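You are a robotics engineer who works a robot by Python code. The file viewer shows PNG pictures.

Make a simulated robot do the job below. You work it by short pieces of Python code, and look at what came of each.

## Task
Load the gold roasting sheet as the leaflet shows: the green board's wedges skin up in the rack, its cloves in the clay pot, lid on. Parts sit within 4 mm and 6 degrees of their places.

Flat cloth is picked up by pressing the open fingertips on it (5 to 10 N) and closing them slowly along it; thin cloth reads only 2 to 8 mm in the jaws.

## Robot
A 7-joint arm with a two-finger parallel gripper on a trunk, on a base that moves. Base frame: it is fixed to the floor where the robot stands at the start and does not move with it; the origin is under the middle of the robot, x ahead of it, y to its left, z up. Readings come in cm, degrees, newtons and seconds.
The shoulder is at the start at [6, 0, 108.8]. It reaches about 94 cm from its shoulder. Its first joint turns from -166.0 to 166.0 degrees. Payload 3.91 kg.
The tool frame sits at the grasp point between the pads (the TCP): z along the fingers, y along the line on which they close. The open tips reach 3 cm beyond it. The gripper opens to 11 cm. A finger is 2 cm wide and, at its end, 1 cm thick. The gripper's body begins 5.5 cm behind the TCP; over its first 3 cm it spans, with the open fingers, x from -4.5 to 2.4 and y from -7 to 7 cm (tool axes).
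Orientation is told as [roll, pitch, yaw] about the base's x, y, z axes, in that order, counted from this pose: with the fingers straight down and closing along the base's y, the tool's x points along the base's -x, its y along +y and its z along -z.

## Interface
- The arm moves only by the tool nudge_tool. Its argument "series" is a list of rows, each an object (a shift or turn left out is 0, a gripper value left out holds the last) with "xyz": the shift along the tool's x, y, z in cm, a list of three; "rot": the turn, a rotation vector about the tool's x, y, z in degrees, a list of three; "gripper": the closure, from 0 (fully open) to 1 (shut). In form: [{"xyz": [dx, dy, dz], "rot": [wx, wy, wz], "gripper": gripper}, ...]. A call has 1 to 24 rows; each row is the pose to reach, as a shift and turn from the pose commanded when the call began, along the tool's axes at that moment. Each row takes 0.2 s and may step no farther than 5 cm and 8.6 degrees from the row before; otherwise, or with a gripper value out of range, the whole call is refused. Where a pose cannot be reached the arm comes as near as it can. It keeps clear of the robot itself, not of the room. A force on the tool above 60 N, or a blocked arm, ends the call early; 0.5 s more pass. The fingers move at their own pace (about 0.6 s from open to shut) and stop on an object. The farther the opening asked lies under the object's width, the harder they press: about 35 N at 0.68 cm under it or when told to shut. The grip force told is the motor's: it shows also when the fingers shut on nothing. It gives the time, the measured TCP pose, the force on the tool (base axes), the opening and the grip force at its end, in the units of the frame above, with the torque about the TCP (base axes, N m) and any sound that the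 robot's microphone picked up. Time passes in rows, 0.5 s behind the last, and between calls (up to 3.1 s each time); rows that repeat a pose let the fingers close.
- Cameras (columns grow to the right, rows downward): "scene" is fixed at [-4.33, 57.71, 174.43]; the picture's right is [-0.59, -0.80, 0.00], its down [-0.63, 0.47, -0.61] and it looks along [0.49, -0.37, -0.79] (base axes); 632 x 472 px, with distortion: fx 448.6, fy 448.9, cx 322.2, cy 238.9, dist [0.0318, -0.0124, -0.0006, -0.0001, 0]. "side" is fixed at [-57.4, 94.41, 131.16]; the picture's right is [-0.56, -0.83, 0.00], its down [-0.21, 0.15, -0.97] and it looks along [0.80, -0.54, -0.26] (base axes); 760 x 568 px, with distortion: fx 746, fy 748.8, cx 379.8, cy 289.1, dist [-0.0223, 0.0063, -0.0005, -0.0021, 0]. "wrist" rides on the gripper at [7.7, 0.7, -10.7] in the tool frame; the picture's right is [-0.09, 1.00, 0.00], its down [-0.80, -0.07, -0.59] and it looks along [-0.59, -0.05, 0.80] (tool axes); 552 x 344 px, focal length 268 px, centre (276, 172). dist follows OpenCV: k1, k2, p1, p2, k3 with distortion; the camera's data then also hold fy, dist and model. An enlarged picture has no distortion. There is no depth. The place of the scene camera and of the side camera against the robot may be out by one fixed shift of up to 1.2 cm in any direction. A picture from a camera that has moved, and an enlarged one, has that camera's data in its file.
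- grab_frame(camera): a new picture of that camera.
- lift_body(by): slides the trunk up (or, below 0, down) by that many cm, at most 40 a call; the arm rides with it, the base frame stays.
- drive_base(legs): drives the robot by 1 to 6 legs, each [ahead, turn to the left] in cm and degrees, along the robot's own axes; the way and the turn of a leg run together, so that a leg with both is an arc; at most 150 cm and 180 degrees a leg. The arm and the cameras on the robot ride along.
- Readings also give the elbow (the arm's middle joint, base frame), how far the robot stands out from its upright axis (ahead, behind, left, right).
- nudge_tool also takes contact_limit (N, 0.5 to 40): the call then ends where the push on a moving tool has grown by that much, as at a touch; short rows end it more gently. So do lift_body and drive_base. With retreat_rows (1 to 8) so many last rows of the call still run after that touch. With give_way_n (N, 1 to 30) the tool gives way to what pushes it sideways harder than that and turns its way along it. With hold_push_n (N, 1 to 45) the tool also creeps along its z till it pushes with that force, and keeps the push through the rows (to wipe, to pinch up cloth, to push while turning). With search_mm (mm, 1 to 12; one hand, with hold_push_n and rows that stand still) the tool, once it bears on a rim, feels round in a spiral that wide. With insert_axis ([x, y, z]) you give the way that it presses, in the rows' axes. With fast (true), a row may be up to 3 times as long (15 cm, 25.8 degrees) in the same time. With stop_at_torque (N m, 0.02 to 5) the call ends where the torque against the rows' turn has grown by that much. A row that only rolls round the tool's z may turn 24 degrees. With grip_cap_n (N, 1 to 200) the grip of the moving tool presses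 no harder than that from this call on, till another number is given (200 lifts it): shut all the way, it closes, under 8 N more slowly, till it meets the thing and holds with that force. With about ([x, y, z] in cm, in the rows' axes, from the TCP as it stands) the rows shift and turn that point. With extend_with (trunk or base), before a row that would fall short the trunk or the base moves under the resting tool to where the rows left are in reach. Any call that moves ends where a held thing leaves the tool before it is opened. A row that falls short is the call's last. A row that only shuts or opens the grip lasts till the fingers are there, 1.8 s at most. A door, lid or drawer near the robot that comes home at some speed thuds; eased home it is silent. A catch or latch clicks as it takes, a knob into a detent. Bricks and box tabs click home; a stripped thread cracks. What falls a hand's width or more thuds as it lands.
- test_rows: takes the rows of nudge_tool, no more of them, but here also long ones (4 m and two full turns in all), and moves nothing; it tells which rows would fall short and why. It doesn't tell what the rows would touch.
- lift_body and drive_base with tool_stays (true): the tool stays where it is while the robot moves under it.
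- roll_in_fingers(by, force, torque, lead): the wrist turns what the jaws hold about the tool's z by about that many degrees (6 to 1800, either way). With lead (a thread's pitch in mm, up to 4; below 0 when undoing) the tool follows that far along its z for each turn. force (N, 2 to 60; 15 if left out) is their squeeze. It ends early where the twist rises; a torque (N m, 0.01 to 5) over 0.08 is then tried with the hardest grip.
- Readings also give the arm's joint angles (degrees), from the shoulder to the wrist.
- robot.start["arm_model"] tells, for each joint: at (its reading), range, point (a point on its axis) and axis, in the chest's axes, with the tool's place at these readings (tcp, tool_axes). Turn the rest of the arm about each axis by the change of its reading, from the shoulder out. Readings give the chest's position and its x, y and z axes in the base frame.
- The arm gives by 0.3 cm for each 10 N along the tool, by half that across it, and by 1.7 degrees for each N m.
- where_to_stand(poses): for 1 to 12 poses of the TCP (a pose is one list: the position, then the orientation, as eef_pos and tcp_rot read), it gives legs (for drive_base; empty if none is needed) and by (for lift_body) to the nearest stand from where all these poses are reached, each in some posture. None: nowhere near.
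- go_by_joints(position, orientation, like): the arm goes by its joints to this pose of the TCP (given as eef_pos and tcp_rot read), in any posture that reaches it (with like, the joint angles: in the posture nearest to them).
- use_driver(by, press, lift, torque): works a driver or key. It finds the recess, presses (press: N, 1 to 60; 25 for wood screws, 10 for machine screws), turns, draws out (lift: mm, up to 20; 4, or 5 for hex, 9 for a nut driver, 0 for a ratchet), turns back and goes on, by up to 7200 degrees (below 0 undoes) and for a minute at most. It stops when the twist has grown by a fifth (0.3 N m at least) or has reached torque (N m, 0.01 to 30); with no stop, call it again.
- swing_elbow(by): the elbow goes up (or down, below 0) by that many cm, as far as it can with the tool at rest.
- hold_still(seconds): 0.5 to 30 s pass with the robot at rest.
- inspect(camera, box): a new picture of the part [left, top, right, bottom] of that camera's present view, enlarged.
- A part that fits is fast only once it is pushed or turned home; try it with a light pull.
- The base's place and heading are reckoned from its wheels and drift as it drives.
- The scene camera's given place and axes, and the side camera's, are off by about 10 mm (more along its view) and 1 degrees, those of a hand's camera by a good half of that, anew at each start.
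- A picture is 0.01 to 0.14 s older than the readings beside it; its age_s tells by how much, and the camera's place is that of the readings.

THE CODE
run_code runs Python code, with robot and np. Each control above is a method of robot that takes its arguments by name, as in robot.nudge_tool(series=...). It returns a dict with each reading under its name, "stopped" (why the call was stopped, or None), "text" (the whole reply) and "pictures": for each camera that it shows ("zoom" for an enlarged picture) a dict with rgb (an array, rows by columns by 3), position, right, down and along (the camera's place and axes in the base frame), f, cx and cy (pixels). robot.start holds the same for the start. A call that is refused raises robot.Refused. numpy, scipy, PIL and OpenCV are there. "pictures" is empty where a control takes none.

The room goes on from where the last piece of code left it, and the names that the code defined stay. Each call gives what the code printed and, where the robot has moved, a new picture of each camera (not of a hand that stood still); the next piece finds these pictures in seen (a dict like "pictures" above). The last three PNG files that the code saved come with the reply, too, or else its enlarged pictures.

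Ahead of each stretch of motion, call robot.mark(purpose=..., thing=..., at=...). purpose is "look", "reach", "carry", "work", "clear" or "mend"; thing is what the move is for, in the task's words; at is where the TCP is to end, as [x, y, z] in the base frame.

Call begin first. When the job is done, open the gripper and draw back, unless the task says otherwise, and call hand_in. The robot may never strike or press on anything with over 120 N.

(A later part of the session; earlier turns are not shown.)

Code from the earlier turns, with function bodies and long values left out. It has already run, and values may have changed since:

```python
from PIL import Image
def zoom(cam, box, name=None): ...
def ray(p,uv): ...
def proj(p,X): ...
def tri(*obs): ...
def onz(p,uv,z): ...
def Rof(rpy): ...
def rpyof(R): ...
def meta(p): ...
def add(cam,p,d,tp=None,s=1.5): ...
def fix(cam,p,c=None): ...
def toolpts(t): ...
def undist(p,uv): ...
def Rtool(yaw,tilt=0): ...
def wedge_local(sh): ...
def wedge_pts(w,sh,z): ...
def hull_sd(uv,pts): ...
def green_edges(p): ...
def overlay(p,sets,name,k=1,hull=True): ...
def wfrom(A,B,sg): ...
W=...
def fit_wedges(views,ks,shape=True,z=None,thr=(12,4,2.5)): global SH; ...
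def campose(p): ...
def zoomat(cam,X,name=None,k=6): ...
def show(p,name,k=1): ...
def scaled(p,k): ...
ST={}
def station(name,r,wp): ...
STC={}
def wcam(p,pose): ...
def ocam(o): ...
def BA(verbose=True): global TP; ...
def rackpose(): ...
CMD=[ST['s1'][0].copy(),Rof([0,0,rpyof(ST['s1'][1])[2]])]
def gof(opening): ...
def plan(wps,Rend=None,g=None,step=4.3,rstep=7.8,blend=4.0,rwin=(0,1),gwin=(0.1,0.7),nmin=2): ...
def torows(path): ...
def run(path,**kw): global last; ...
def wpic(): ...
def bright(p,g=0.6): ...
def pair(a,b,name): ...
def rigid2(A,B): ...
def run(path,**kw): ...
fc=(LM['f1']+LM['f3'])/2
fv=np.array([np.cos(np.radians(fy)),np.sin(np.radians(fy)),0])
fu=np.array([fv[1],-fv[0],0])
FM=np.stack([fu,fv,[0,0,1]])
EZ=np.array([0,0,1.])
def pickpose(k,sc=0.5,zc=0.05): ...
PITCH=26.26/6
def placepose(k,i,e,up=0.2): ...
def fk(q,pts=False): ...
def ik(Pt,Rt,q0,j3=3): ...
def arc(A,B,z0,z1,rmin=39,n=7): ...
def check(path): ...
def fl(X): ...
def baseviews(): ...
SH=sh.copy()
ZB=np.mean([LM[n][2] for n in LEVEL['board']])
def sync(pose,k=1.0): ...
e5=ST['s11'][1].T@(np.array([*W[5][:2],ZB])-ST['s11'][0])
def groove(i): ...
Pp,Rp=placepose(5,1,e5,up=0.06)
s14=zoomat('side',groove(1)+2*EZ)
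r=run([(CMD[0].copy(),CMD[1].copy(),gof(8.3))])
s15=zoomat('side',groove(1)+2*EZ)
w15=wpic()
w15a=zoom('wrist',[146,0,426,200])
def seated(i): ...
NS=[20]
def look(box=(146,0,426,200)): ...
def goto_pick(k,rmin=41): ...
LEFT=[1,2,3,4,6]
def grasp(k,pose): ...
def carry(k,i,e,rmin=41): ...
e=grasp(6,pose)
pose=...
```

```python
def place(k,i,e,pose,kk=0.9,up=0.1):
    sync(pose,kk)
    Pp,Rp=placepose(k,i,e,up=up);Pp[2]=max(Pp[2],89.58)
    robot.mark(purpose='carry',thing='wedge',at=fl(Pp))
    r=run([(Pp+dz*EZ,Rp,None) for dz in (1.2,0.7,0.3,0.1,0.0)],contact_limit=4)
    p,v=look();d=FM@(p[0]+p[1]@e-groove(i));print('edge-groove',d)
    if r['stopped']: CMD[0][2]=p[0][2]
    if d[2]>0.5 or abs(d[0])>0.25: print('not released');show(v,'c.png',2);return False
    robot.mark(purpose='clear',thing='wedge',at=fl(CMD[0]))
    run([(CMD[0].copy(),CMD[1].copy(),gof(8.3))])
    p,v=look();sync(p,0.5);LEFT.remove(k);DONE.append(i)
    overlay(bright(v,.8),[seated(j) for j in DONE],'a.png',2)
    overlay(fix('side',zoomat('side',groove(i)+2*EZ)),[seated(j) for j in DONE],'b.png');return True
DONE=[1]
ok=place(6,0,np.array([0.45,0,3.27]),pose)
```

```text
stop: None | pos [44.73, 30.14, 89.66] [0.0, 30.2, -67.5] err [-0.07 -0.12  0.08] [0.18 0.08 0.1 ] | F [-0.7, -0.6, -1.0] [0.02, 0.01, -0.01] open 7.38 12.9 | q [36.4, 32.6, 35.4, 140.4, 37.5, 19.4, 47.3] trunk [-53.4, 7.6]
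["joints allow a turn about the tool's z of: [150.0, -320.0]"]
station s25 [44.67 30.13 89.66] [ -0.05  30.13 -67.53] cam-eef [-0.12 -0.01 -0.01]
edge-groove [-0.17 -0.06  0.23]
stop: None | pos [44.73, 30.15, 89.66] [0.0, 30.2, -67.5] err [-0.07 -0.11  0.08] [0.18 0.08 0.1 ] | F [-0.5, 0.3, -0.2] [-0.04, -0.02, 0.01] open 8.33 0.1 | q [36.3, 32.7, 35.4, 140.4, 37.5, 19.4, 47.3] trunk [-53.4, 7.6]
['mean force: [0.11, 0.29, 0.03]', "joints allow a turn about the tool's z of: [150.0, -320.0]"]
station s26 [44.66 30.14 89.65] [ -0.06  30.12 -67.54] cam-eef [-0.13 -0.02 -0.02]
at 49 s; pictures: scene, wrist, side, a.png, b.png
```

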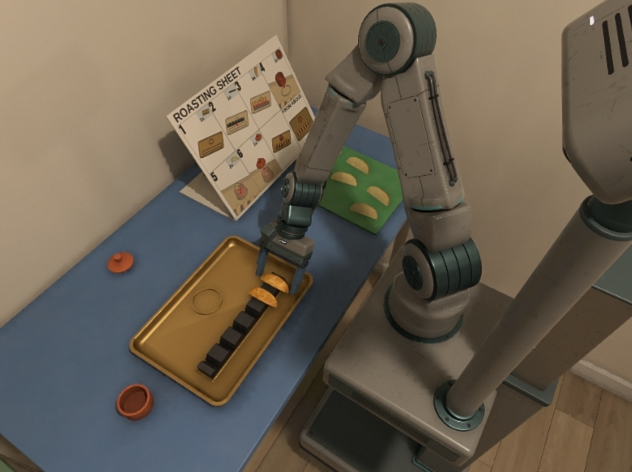

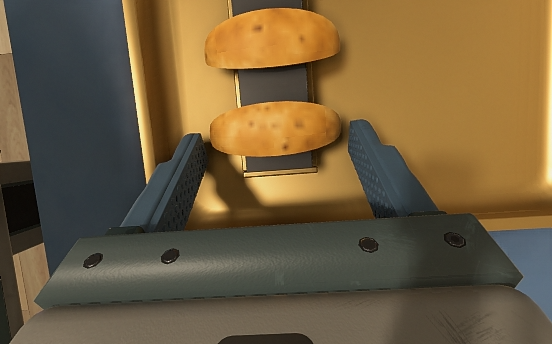

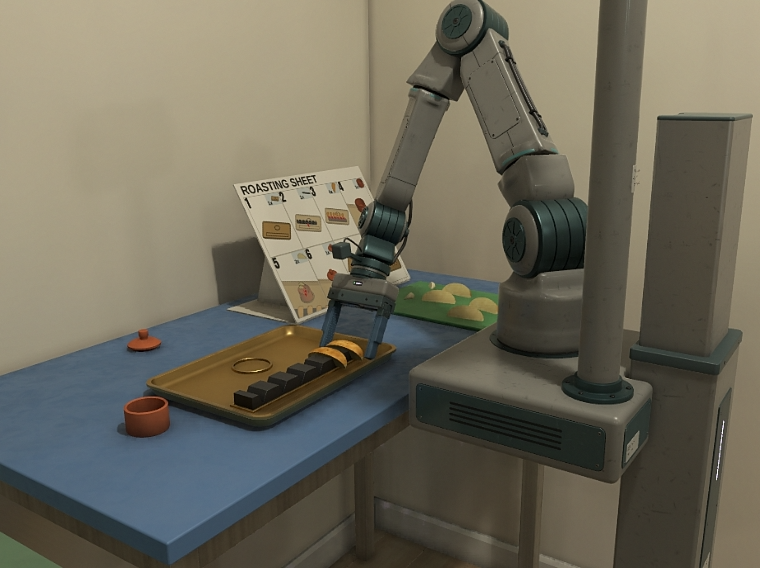

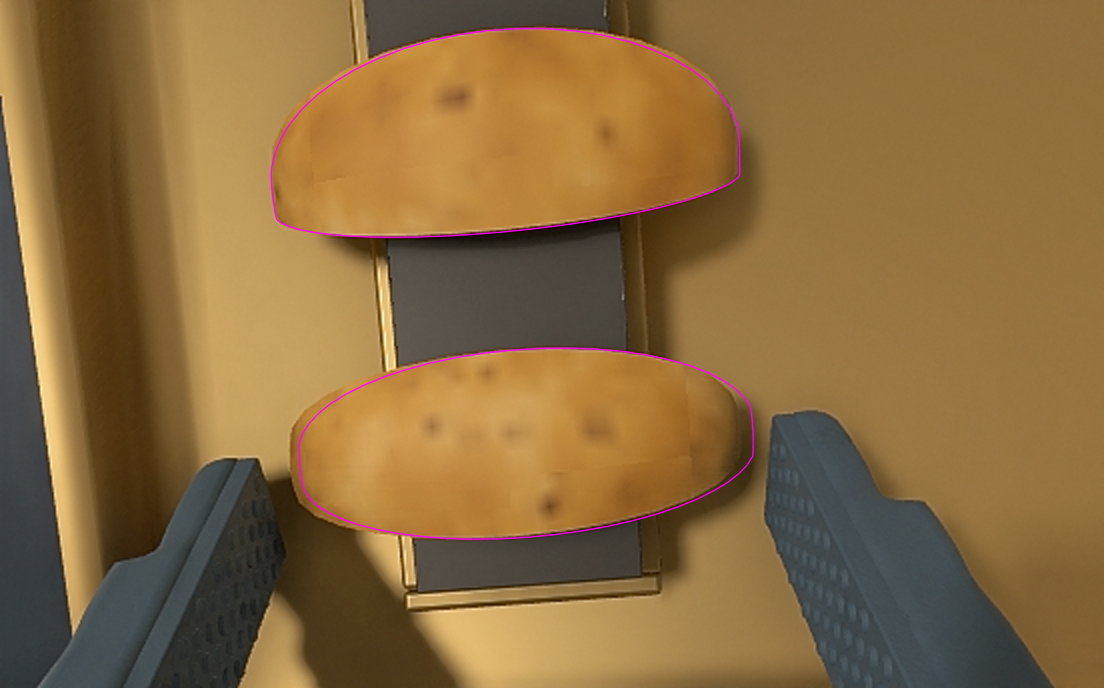

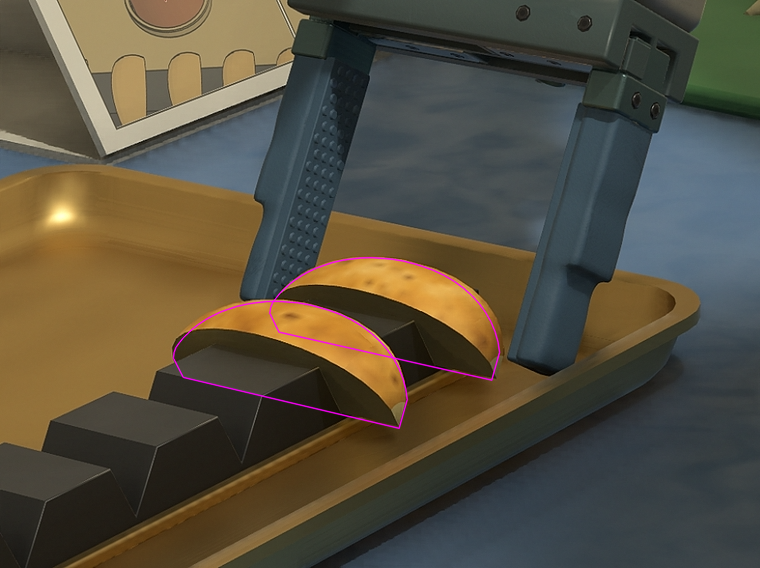

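```python
pose,v=goto_pick(1,rmin=39)
```

```text
13 every row is in reach | max joint step [5.41 6.19 0.   5.04 6.94 6.54 4.01] j4max 140.6404978730885 j6min 19.4 j7max 56.48890608376521
stop: None | pos [49.13, 0.48, 91.62] [-0.2, 29.8, -63.1] err [-0.07 -0.01  0.21] [-0.26  0.06 -0.08] | F [-0.4, -0.3, -0.1] [0.0, 0.01, 0.0] open 8.83 0.1 | q [63.6, 32.0, 15.5, 123.8, 11.0, 50.5, 26.4] trunk [-53.4, 7.6]
["joints allow a turn about the tool's z of: [200.0, -280.0]"]
station s27 [49.08  0.47 91.57] [ -0.14  29.79 -63.06] cam-eef [-0.11 -0.02 -0.09]
at 52 s; pictures: scene, wrist, side, c.png
```

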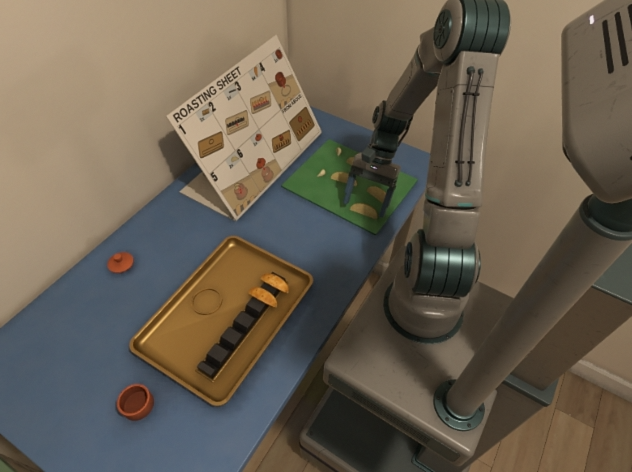

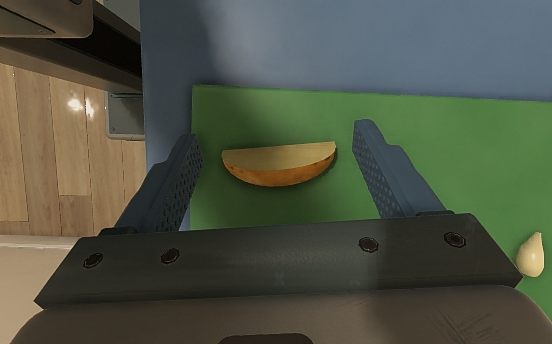

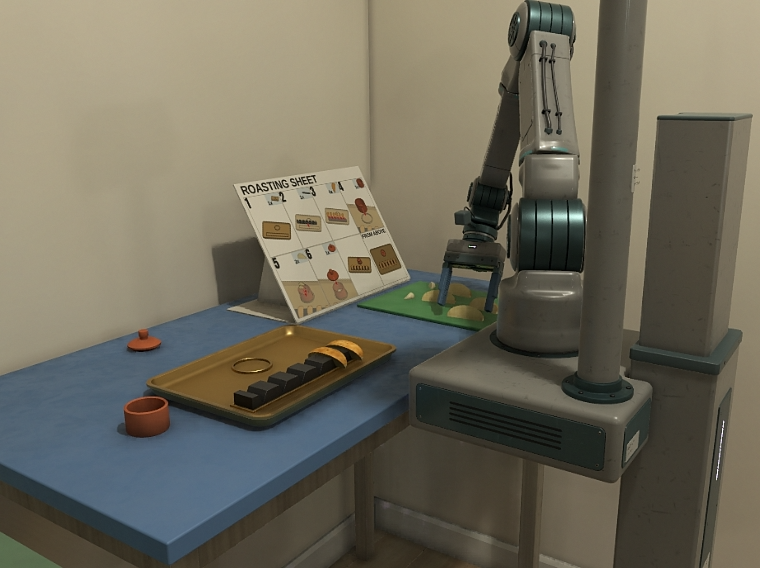

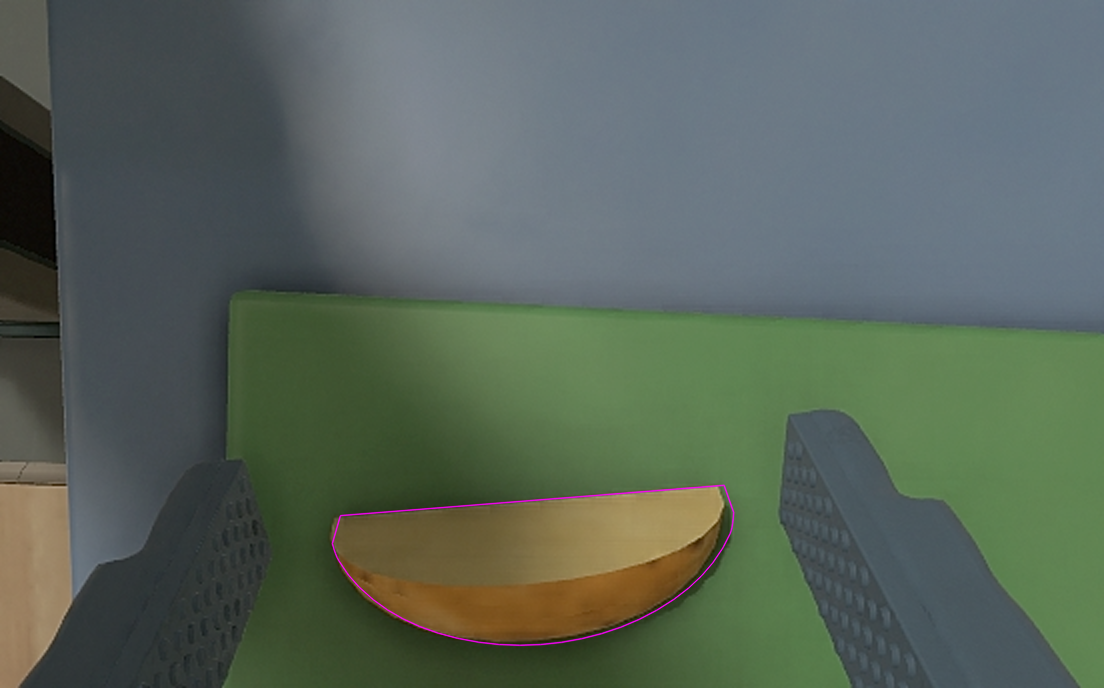

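```python
vclove1=wcam(zoom('wrist',[470,215,552,295]),pose)
e=grasp(1,pose)
if e is not None:
    out=carry(1,2,e,rmin=40)
    if out: pose,v=out
```

```text
stop: None | pos [49.22, 0.46, 89.89] [0.0, 29.8, -63.0] err [ 0.02 -0.03  0.28] [-0.18 -0.09 -0.08] | F [-0.4, -0.1, 2.6] [0.08, -0.11, 0.0] open 8.41 0.1 | q [63.1, 34.6, 15.0, 123.6, 10.9, 48.1, 26.0] trunk [-53.4, 7.6]
["joints allow a turn about the tool's z of: [200.0, -270.0]"]
station s28 [49.19  0.46 89.87] [ -0.    29.71 -63.01] cam-eef [-0.06  0.01 -0.04]
unexpected touch height
at 54 s; pictures: scene, wrist, side, 165_zoom.png, 168_zoom.png
```

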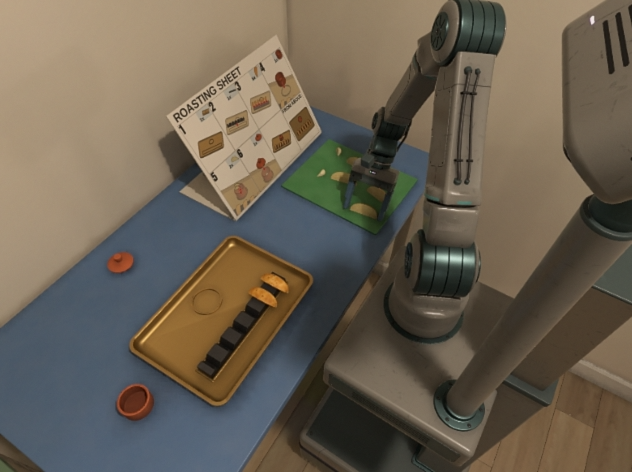

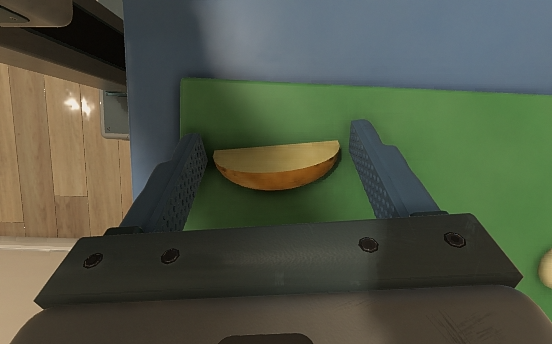

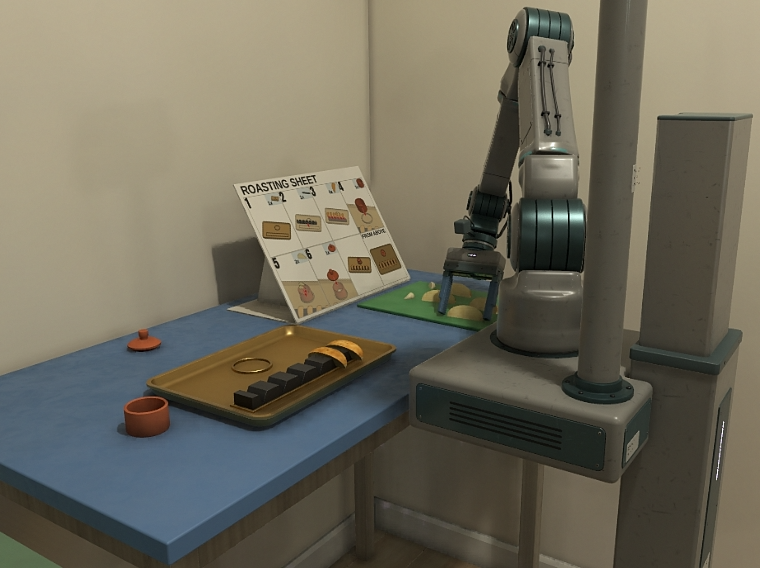

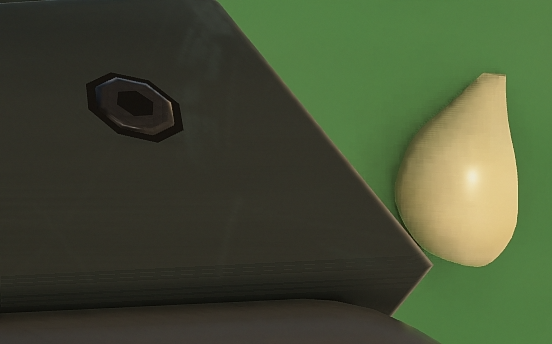

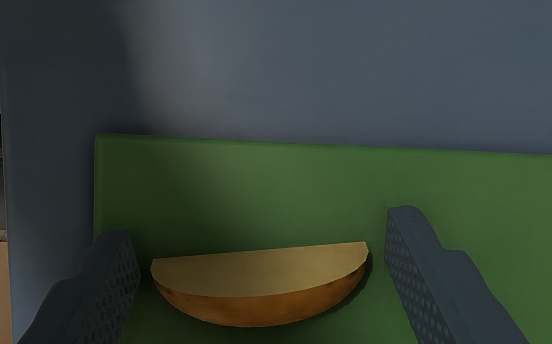

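```python
def pinch(k):
    dz=max(0,last['wrist_force'][2]-0.8)*0.04
    r=run([(CMD[0]+dz*EZ,CMD[1].copy(),1.0)],grip_cap_n=15)
    if r['gripper_force']<8: r=robot.hold_still(seconds=0.5);globals()['last']=r
    p,v=look();e=p[1].T@(np.array([*W[k][:2],ZB])-p[0]);print('edge in tool',e);e[1]=0
    if abs(r['opening']-7.43)>0.25: print('unexpected opening');return None
    show(bright(v,.8),'a.png');return e
def grasp(k,pose):
    sync(pose,0.4)
    Pk,Rk,e=pickpose(k,sc=0.55)
    robot.mark(purpose='reach',thing='wedge',at=fl(Pk))
    r=run([(Pk+dz*EZ,Rk,gof(8.4)) for dz in (1.0,0.55,0.25,0.1,0.0,-0.1,-0.2,-0.3,-0.4)],contact_limit=2.5)
    p,_=look()
    if abs(p[0][2]-89.88)>0.2: print('unexpected touch height');return None
    if r['stopped']: CMD[0][2]=p[0][2]-0.03
    return pinch(k)
e=pinch(1)
if e is not None:
    out=carry(1,2,e,rmin=40)
    if out: pose,v=out
```

```text
stop: None | pos [49.23, 0.43, 89.89] [0.0, 29.9, -63.0] err [ 0.03 -0.06  0.2 ] [-0.09 -0.05 -0.08] | F [-0.3, -0.3, 1.2] [-0.02, -0.02, 0.02] open 7.41 12.2 | q [63.2, 34.6, 15.0, 123.5, 10.9, 48.2, 25.9] trunk [-53.4, 7.6]
["joints allow a turn about the tool's z of: [200.0, -270.0]"]
station s29 [49.2   0.43 89.83] [  0.02  29.84 -63.  ] cam-eef [-0.05  0.   -0.11]
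edge in tool [-0.41  0.02  3.26]
18 every row is in reach | max joint step [ 7.86  3.86  0.    1.35  8.7   5.63 15.34] j4max 126.74307962291226 j6min 34.338393565967316 j7max 162.9270213319047
stop: None | pos [39.9, 42.13, 91.33] [0.1, -30.2, -67.6] err [-0.03  0.07  0.04] [-0.15 -0.16  0.05] | F [0.1, 0.2, -0.4] [-0.02, -0.02, 0.0] open 7.41 12.5 | q [-40.7, 34.0, 5.2, 118.7, -30.4, 53.8, 158.0] trunk [-53.4, 7.6]
["joints allow a turn about the tool's z of: [100.0, -360.0]"]
station s30 [39.81 42.06 91.29] [  0.04 -30.18 -67.57] cam-eef [-0.18 -0.14 -0.07]
edge-groove [-0.11  0.04  1.86] pred ends [[278.6  302.07]
 [499.3  354.46]]
at 59 s; pictures: scene, wrist, side, a.png, c.png, b.png
```

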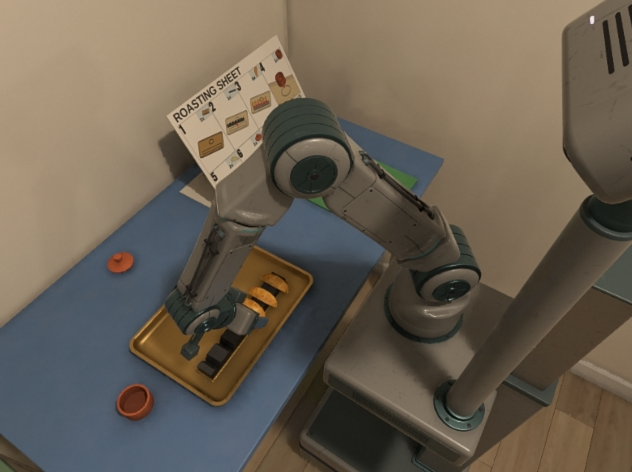

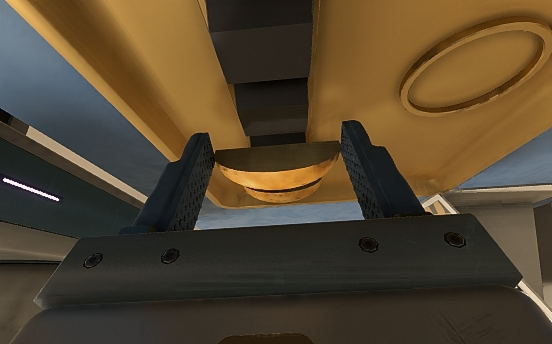

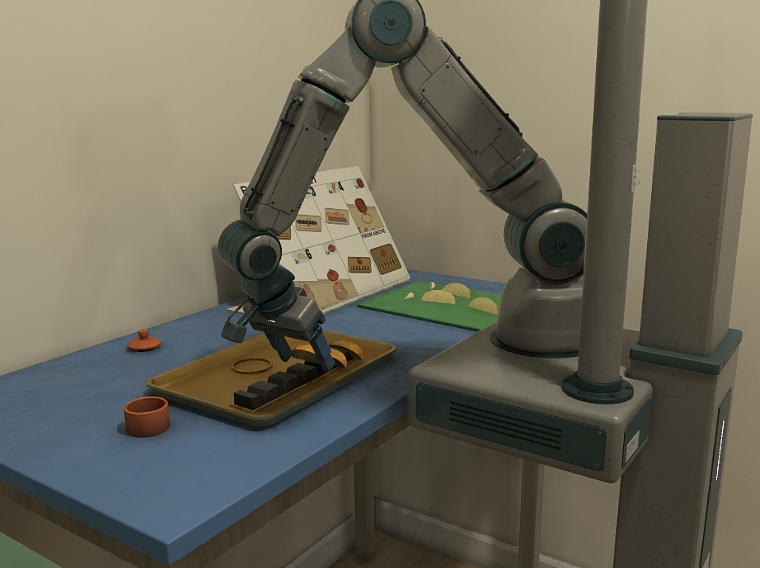

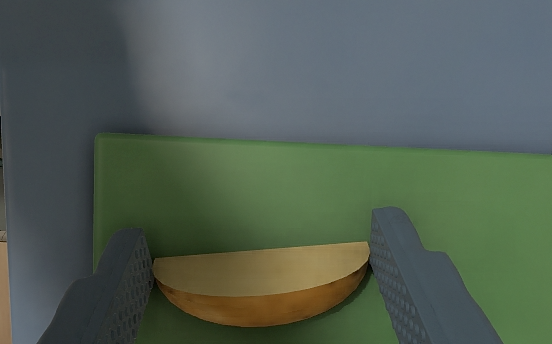

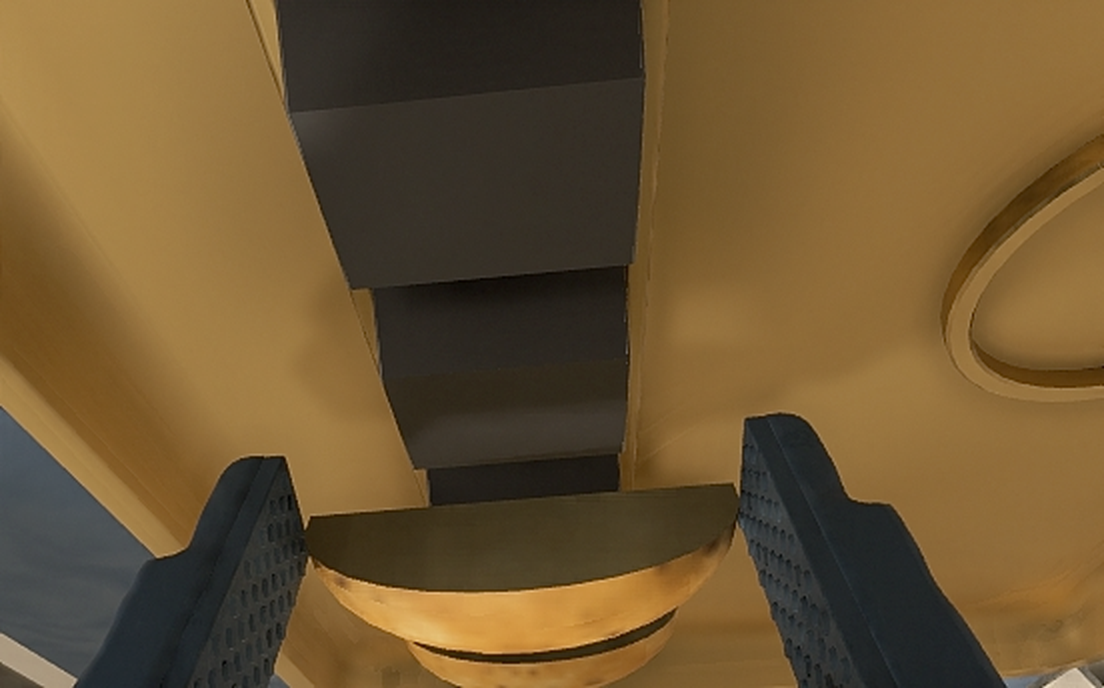

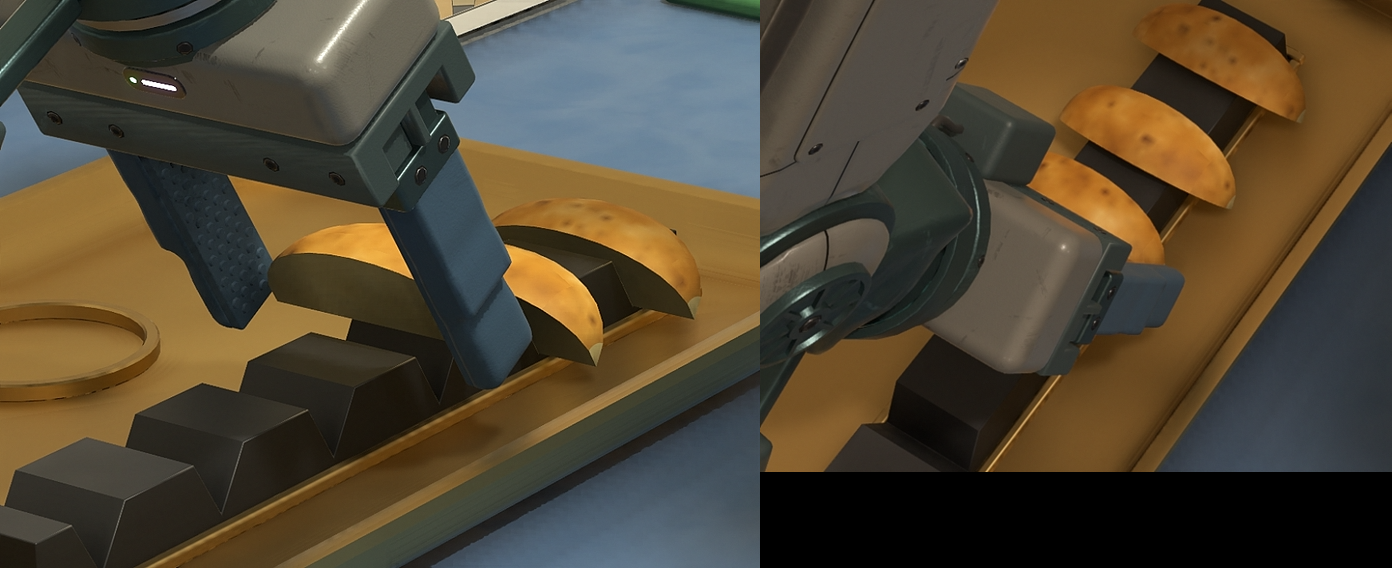

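```python
ok=place(1,2,e,pose,kk=0.55)
if ok:
    out=goto_pick(2,rmin=40)
    if out: pose,v=out
```

```text
stop: None | pos [40.08, 42.12, 89.67] [0.2, -30.2, -67.6] err [0.15 0.06 0.09] [-0.12 -0.24  0.1 ] | F [-0.6, 0.4, 0.0] [-0.01, -0.02, -0.02] open 7.41 12.5 | q [-41.0, 36.1, 4.5, 118.7, -31.2, 51.8, 158.9] trunk [-53.4, 7.6]
["joints allow a turn about the tool's z of: [100.0, -360.0]"]
station s31 [39.98 42.07 89.74] [  0.13 -30.22 -67.58] cam-eef [-0.2  -0.09  0.14]
edge-groove [ 0.06 -0.01  0.31]
stop: None | pos [40.17, 42.08, 89.79] [0.2, -30.2, -67.6] err [0.24 0.02 0.21] [-0.12 -0.24  0.1 ] | F [-0.3, 0.2, 0.6] [0.02, 0.06, -0.01] open 8.33 0.1 | q [-40.9, 36.1, 4.5, 118.7, -31.2, 51.8, 158.9] trunk [-53.4, 7.6]
['mean force: [0.34, 0.28, 0.11]', "joints allow a turn about the tool's z of: [100.0, -360.0]"]
station s32 [40.09 42.09 89.72] [  0.08 -30.2  -67.59] cam-eef [-0.16  0.02 -0.14]
17 every row is in reach | max joint step [ 8.62  4.18  0.    2.77  9.73  5.68 15.51] j4max 126.81135860920676 j6min 31.311973070488836 j7max 158.9
stop: None | pos [51.11, -6.38, 91.42] [0.2, 30.0, -84.9] err [ 0.05 -0.15  0.01] [ 0.02 -0.17 -0.13] | F [1.1, 0.2, 0.1] [0.0, 0.0, 0.03] open 8.8 0.0 | q [70.4, 34.7, 11.7, 117.9, 19.1, 50.9, 31.1] trunk [-53.4, 7.6]
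["joints allow a turn about the tool's z of: [180.0, -280.0]"]
station s33 [51.04 -6.41 91.36] [  0.2   30.07 -84.82] cam-eef [-0.14 -0.06 -0.12]
at 65 s; pictures: scene, wrist, side, a.png, b.png, c.png
```

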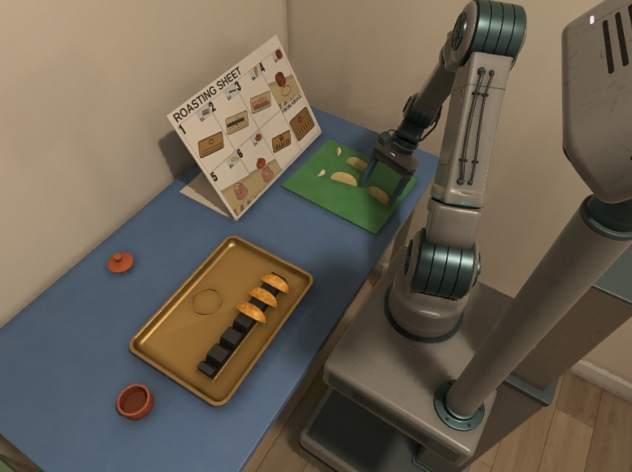

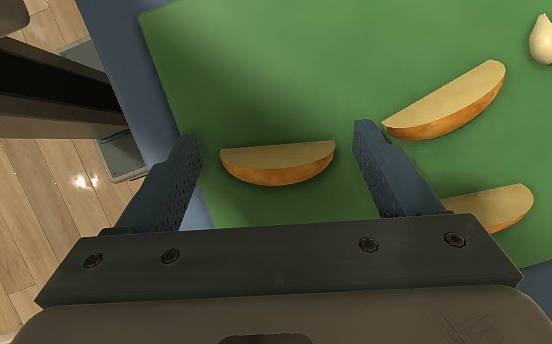

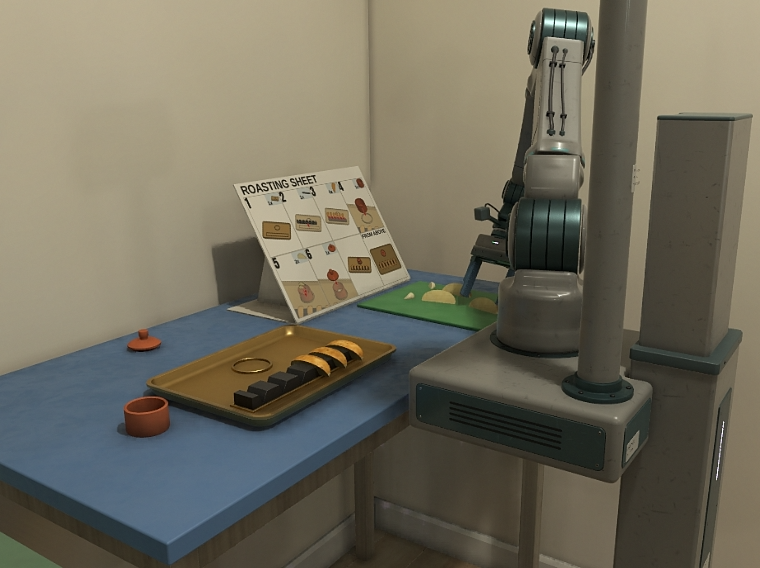

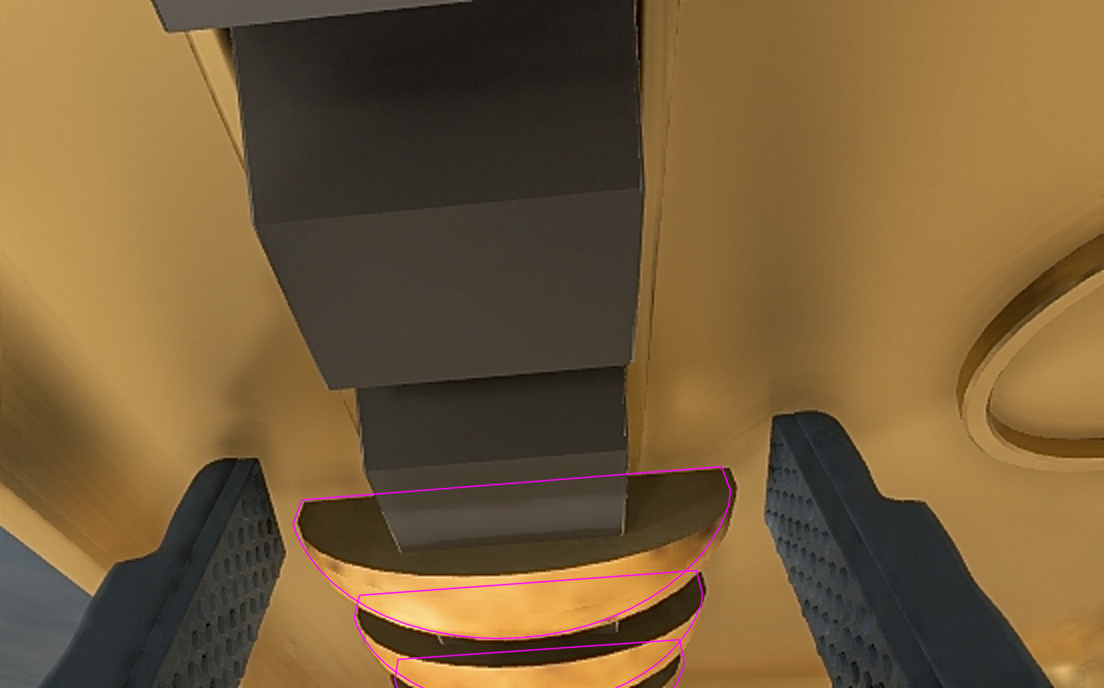

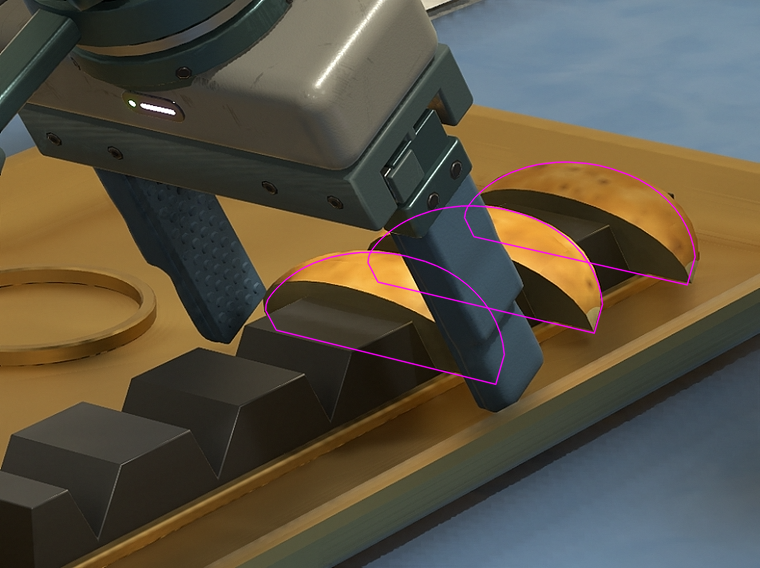

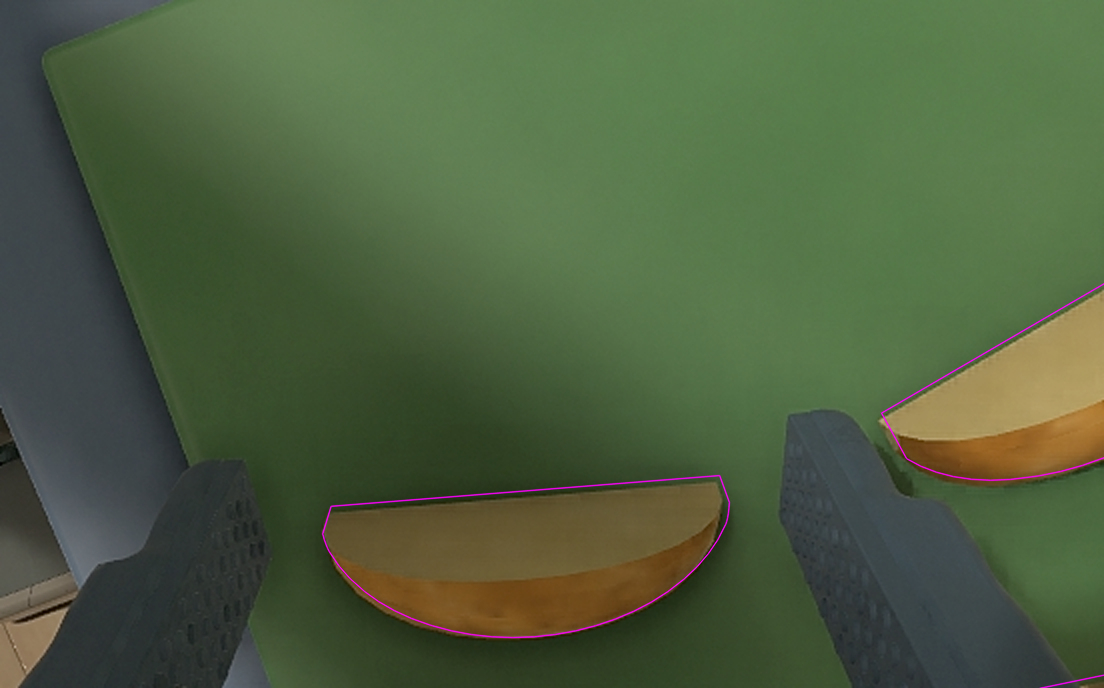

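```python
def refit(k,v):
    w,_,_=fit_wedges([v],[k],shape=False,thr=(8,4,3));d=np.array(w[k])-np.array(W[k]);print('refit',d)
    if np.abs(d[:2]).max()<0.3 and abs(d[2])<2: W[k]=w[k]
def pick_carry(k,i):
    global e,pose,v
    refit(k,v)
    e=grasp(k,pose)
    if e is not None:
        out=carry(k,i,e,rmin=40)
        if out: pose,v=out
pick_carry(2,3)
```

```text
rms 0.705057838296788 281
refit [-0.07 -0.11  0.09  0.  ]
stop: stopped in row 8: the force on the tool changed by as much as was asked; the commanded pose now lies on the row's line, as far along as the tool got | pos [51.05, -6.32, 89.91] [0.2, 30.1, -84.7] err [0.06 0.01 0.4 ] [ 0.12 -0.16 -0.01] | F [0.5, -0.3, 0.3] [0.0, 0.04, 0.0] open 8.42 0.0 | q [71.1, 36.6, 12.7, 118.1, 18.4, 48.8, 31.2] trunk [-53.4, 7.6]
["joints allow a turn about the tool's z of: [180.0, -280.0]", "stopped in row 8: the force on the tool changed by as much as was asked; the commanded pose now lies on the row's line, as far along as the tool got"]
station s34 [51.02 -6.36 89.87] [  0.22  30.03 -84.71] cam-eef [-0.07 -0.08 -0.07]
stop: None | pos [51.1, -6.22, 90.0] [0.1, 30.1, -84.7] err [0.11 0.11 0.16] [ 0.11 -0.08  0.04] | F [-0.1, -0.3, 0.3] [-0.01, 0.02, 0.02] open 7.41 12.9 | q [71.1, 36.5, 12.6, 118.2, 18.4, 48.8, 31.2] trunk [-53.4, 7.6]
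['mean force: [-0.26, -0.04, 0.56]', "joints allow a turn about the tool's z of: [180.0, -280.0]"]
station s35 [51.01 -6.29 89.92] [  0.14  30.03 -84.72] cam-eef [-0.18 -0.15 -0.16]
edge in tool [-0.55 -0.03  3.28]
21 every row is in reach | max joint step [ 7.63  3.66  0.    2.68  8.79  5.48 13.89] j4max 127.48877133339327 j6min 30.39828945034673 j7max 162.17916600368093
stop: None | pos [38.25, 46.14, 91.31] [-0.2, -29.7, -67.6] err [ 0.03 -0.08  0.06] [ 0.21  0.27 -0.1 ] | F [-1.6, 0.6, -0.1] [0.02, 0.02, -0.02] open 7.39 13.0 | q [-44.8, 36.5, 4.9, 112.5, -26.7, 57.4, 157.6] trunk [-53.4, 7.6]
["joints allow a turn about the tool's z of: [100.0, -360.0]"]
station s36 [38.21 46.11 91.31] [ -0.26 -29.7  -67.57] cam-eef [-0.08 -0.07 -0.  ]
edge-groove [-0.07 -0.09  1.91] pred ends [[280.87 300.16]
 [503.94 354.75]]
at 73 s; pictures: scene, wrist, side, a.png, c.png, b.png
```

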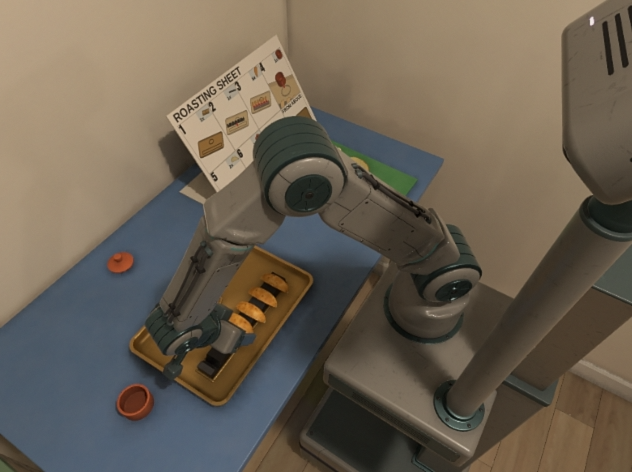

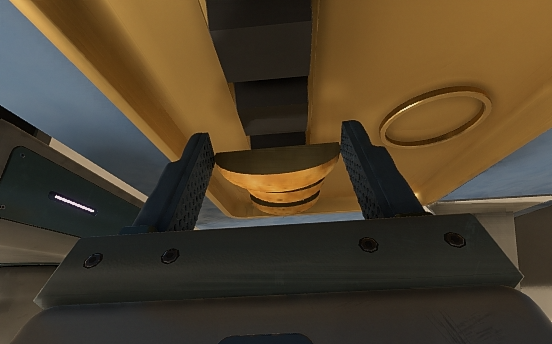

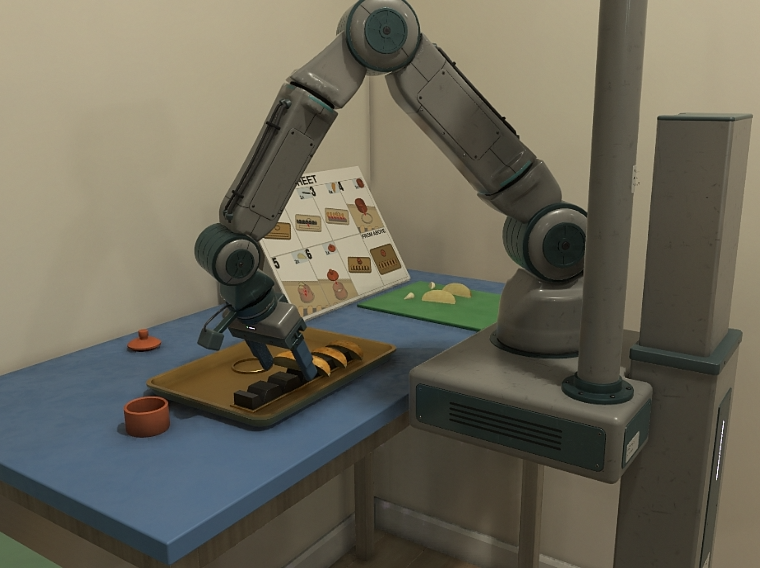

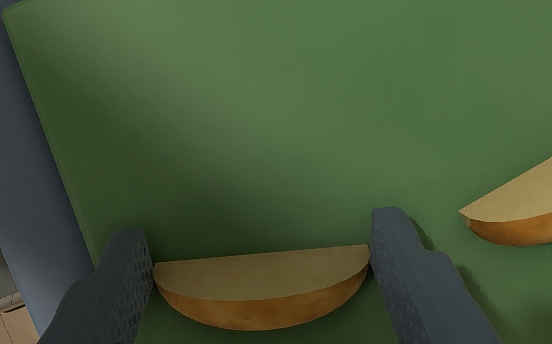

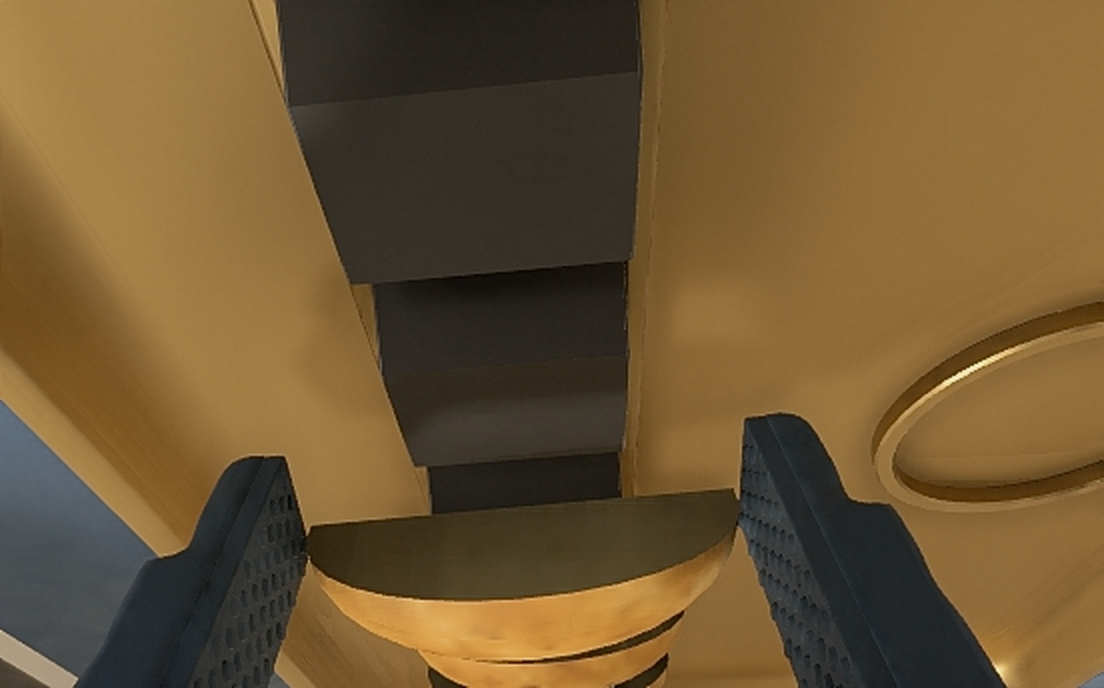

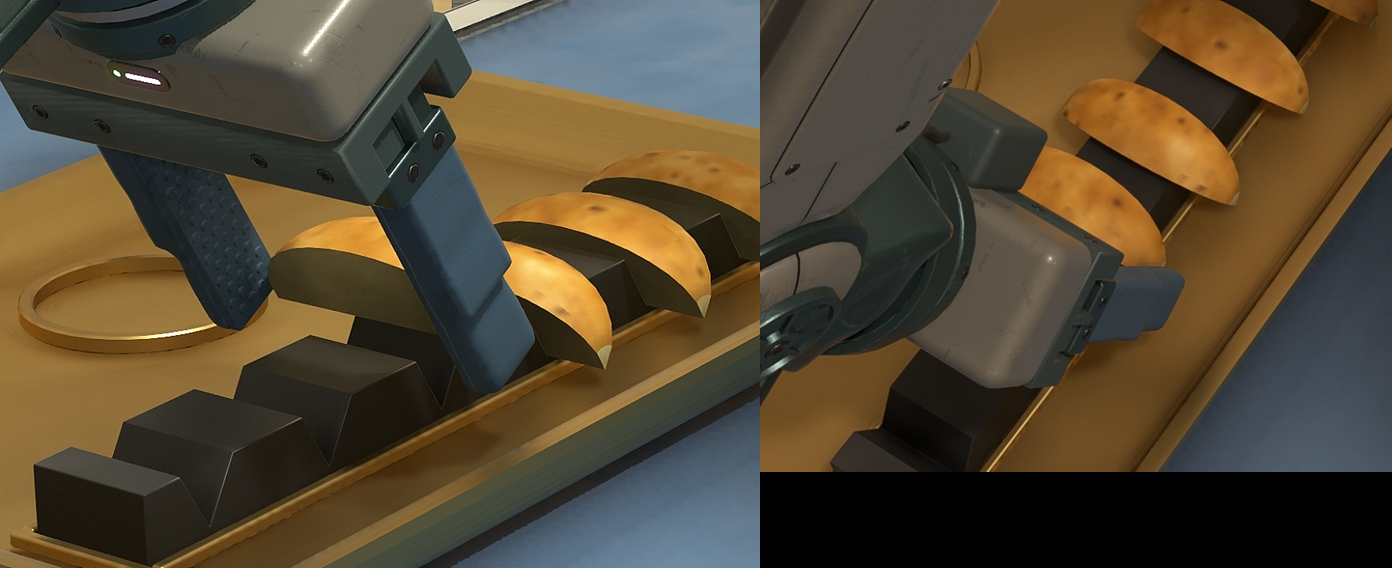

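```python
ok=place(2,3,e,pose,kk=0.55)
if ok:
    W[3][0]-=0.04;W[3][1]-=0.06
    out=goto_pick(3,rmin=40)
    if out: pose,v=out
    vclove2=wcam(zoom('wrist',[330,100,500,240]),pose)
```

```text
stop: None | pos [38.37, 46.47, 89.67] [0.1, -30.1, -67.9] err [0.15 0.25 0.09] [-0.06 -0.12 -0.25] | F [-1.1, 0.5, -0.4] [0.01, -0.01, 0.03] open 7.39 12.6 | q [-45.5, 38.8, 4.2, 112.2, -27.4, 55.8, 158.8] trunk [-53.4, 7.6]
["joints allow a turn about the tool's z of: [90.0, -360.0]"]
station s37 [38.21 46.43 89.63] [  0.01 -30.09 -67.81] cam-eef [-0.32 -0.08 -0.07]
edge-groove [0.07 0.19 0.25]
stop: None | pos [38.36, 46.49, 89.69] [0.1, -30.2, -67.9] err [0.14 0.27 0.11] [-0.15 -0.16 -0.25] | F [0.1, -0.4, -0.2] [-0.05, -0.03, -0.01] open 8.3 0.0 | q [-45.5, 38.8, 4.2, 112.2, -27.4, 55.8, 158.8] trunk [-53.4, 7.6]
['mean force: [0.04, 0.21, -0.12]', "joints allow a turn about the tool's z of: [90.0, -360.0]"]
station s38 [38.21 46.45 89.65] [  0.01 -30.15 -67.8 ] cam-eef [-0.3  -0.08 -0.08]
17 every row is in reach | max joint step [ 8.48  4.49  0.    5.33  7.63  6.93 15.41] j4max 125.4510800299571 j6min 35.387598657713504 j7max 158.8
stop: None | pos [61.42, -2.62, 91.43] [0.2, 30.1, -58.5] err [0.03 0.04 0.02] [ 0.18 -0.1   0.09] | F [-0.3, -0.1, -0.2] [-0.03, 0.0, -0.02] open 8.81 0.1 | q [56.2, 44.3, 13.8, 97.3, 8.2, 64.4, 30.1] trunk [-53.4, 7.6]
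["joints allow a turn about the tool's z of: [180.0, -260.0]"]
station s39 [61.34 -2.7  91.38] [  0.2   30.07 -58.51] cam-eef [-0.16 -0.17 -0.1 ]
at 79 s; pictures: scene, wrist, side, a.png, b.png, c.png
```

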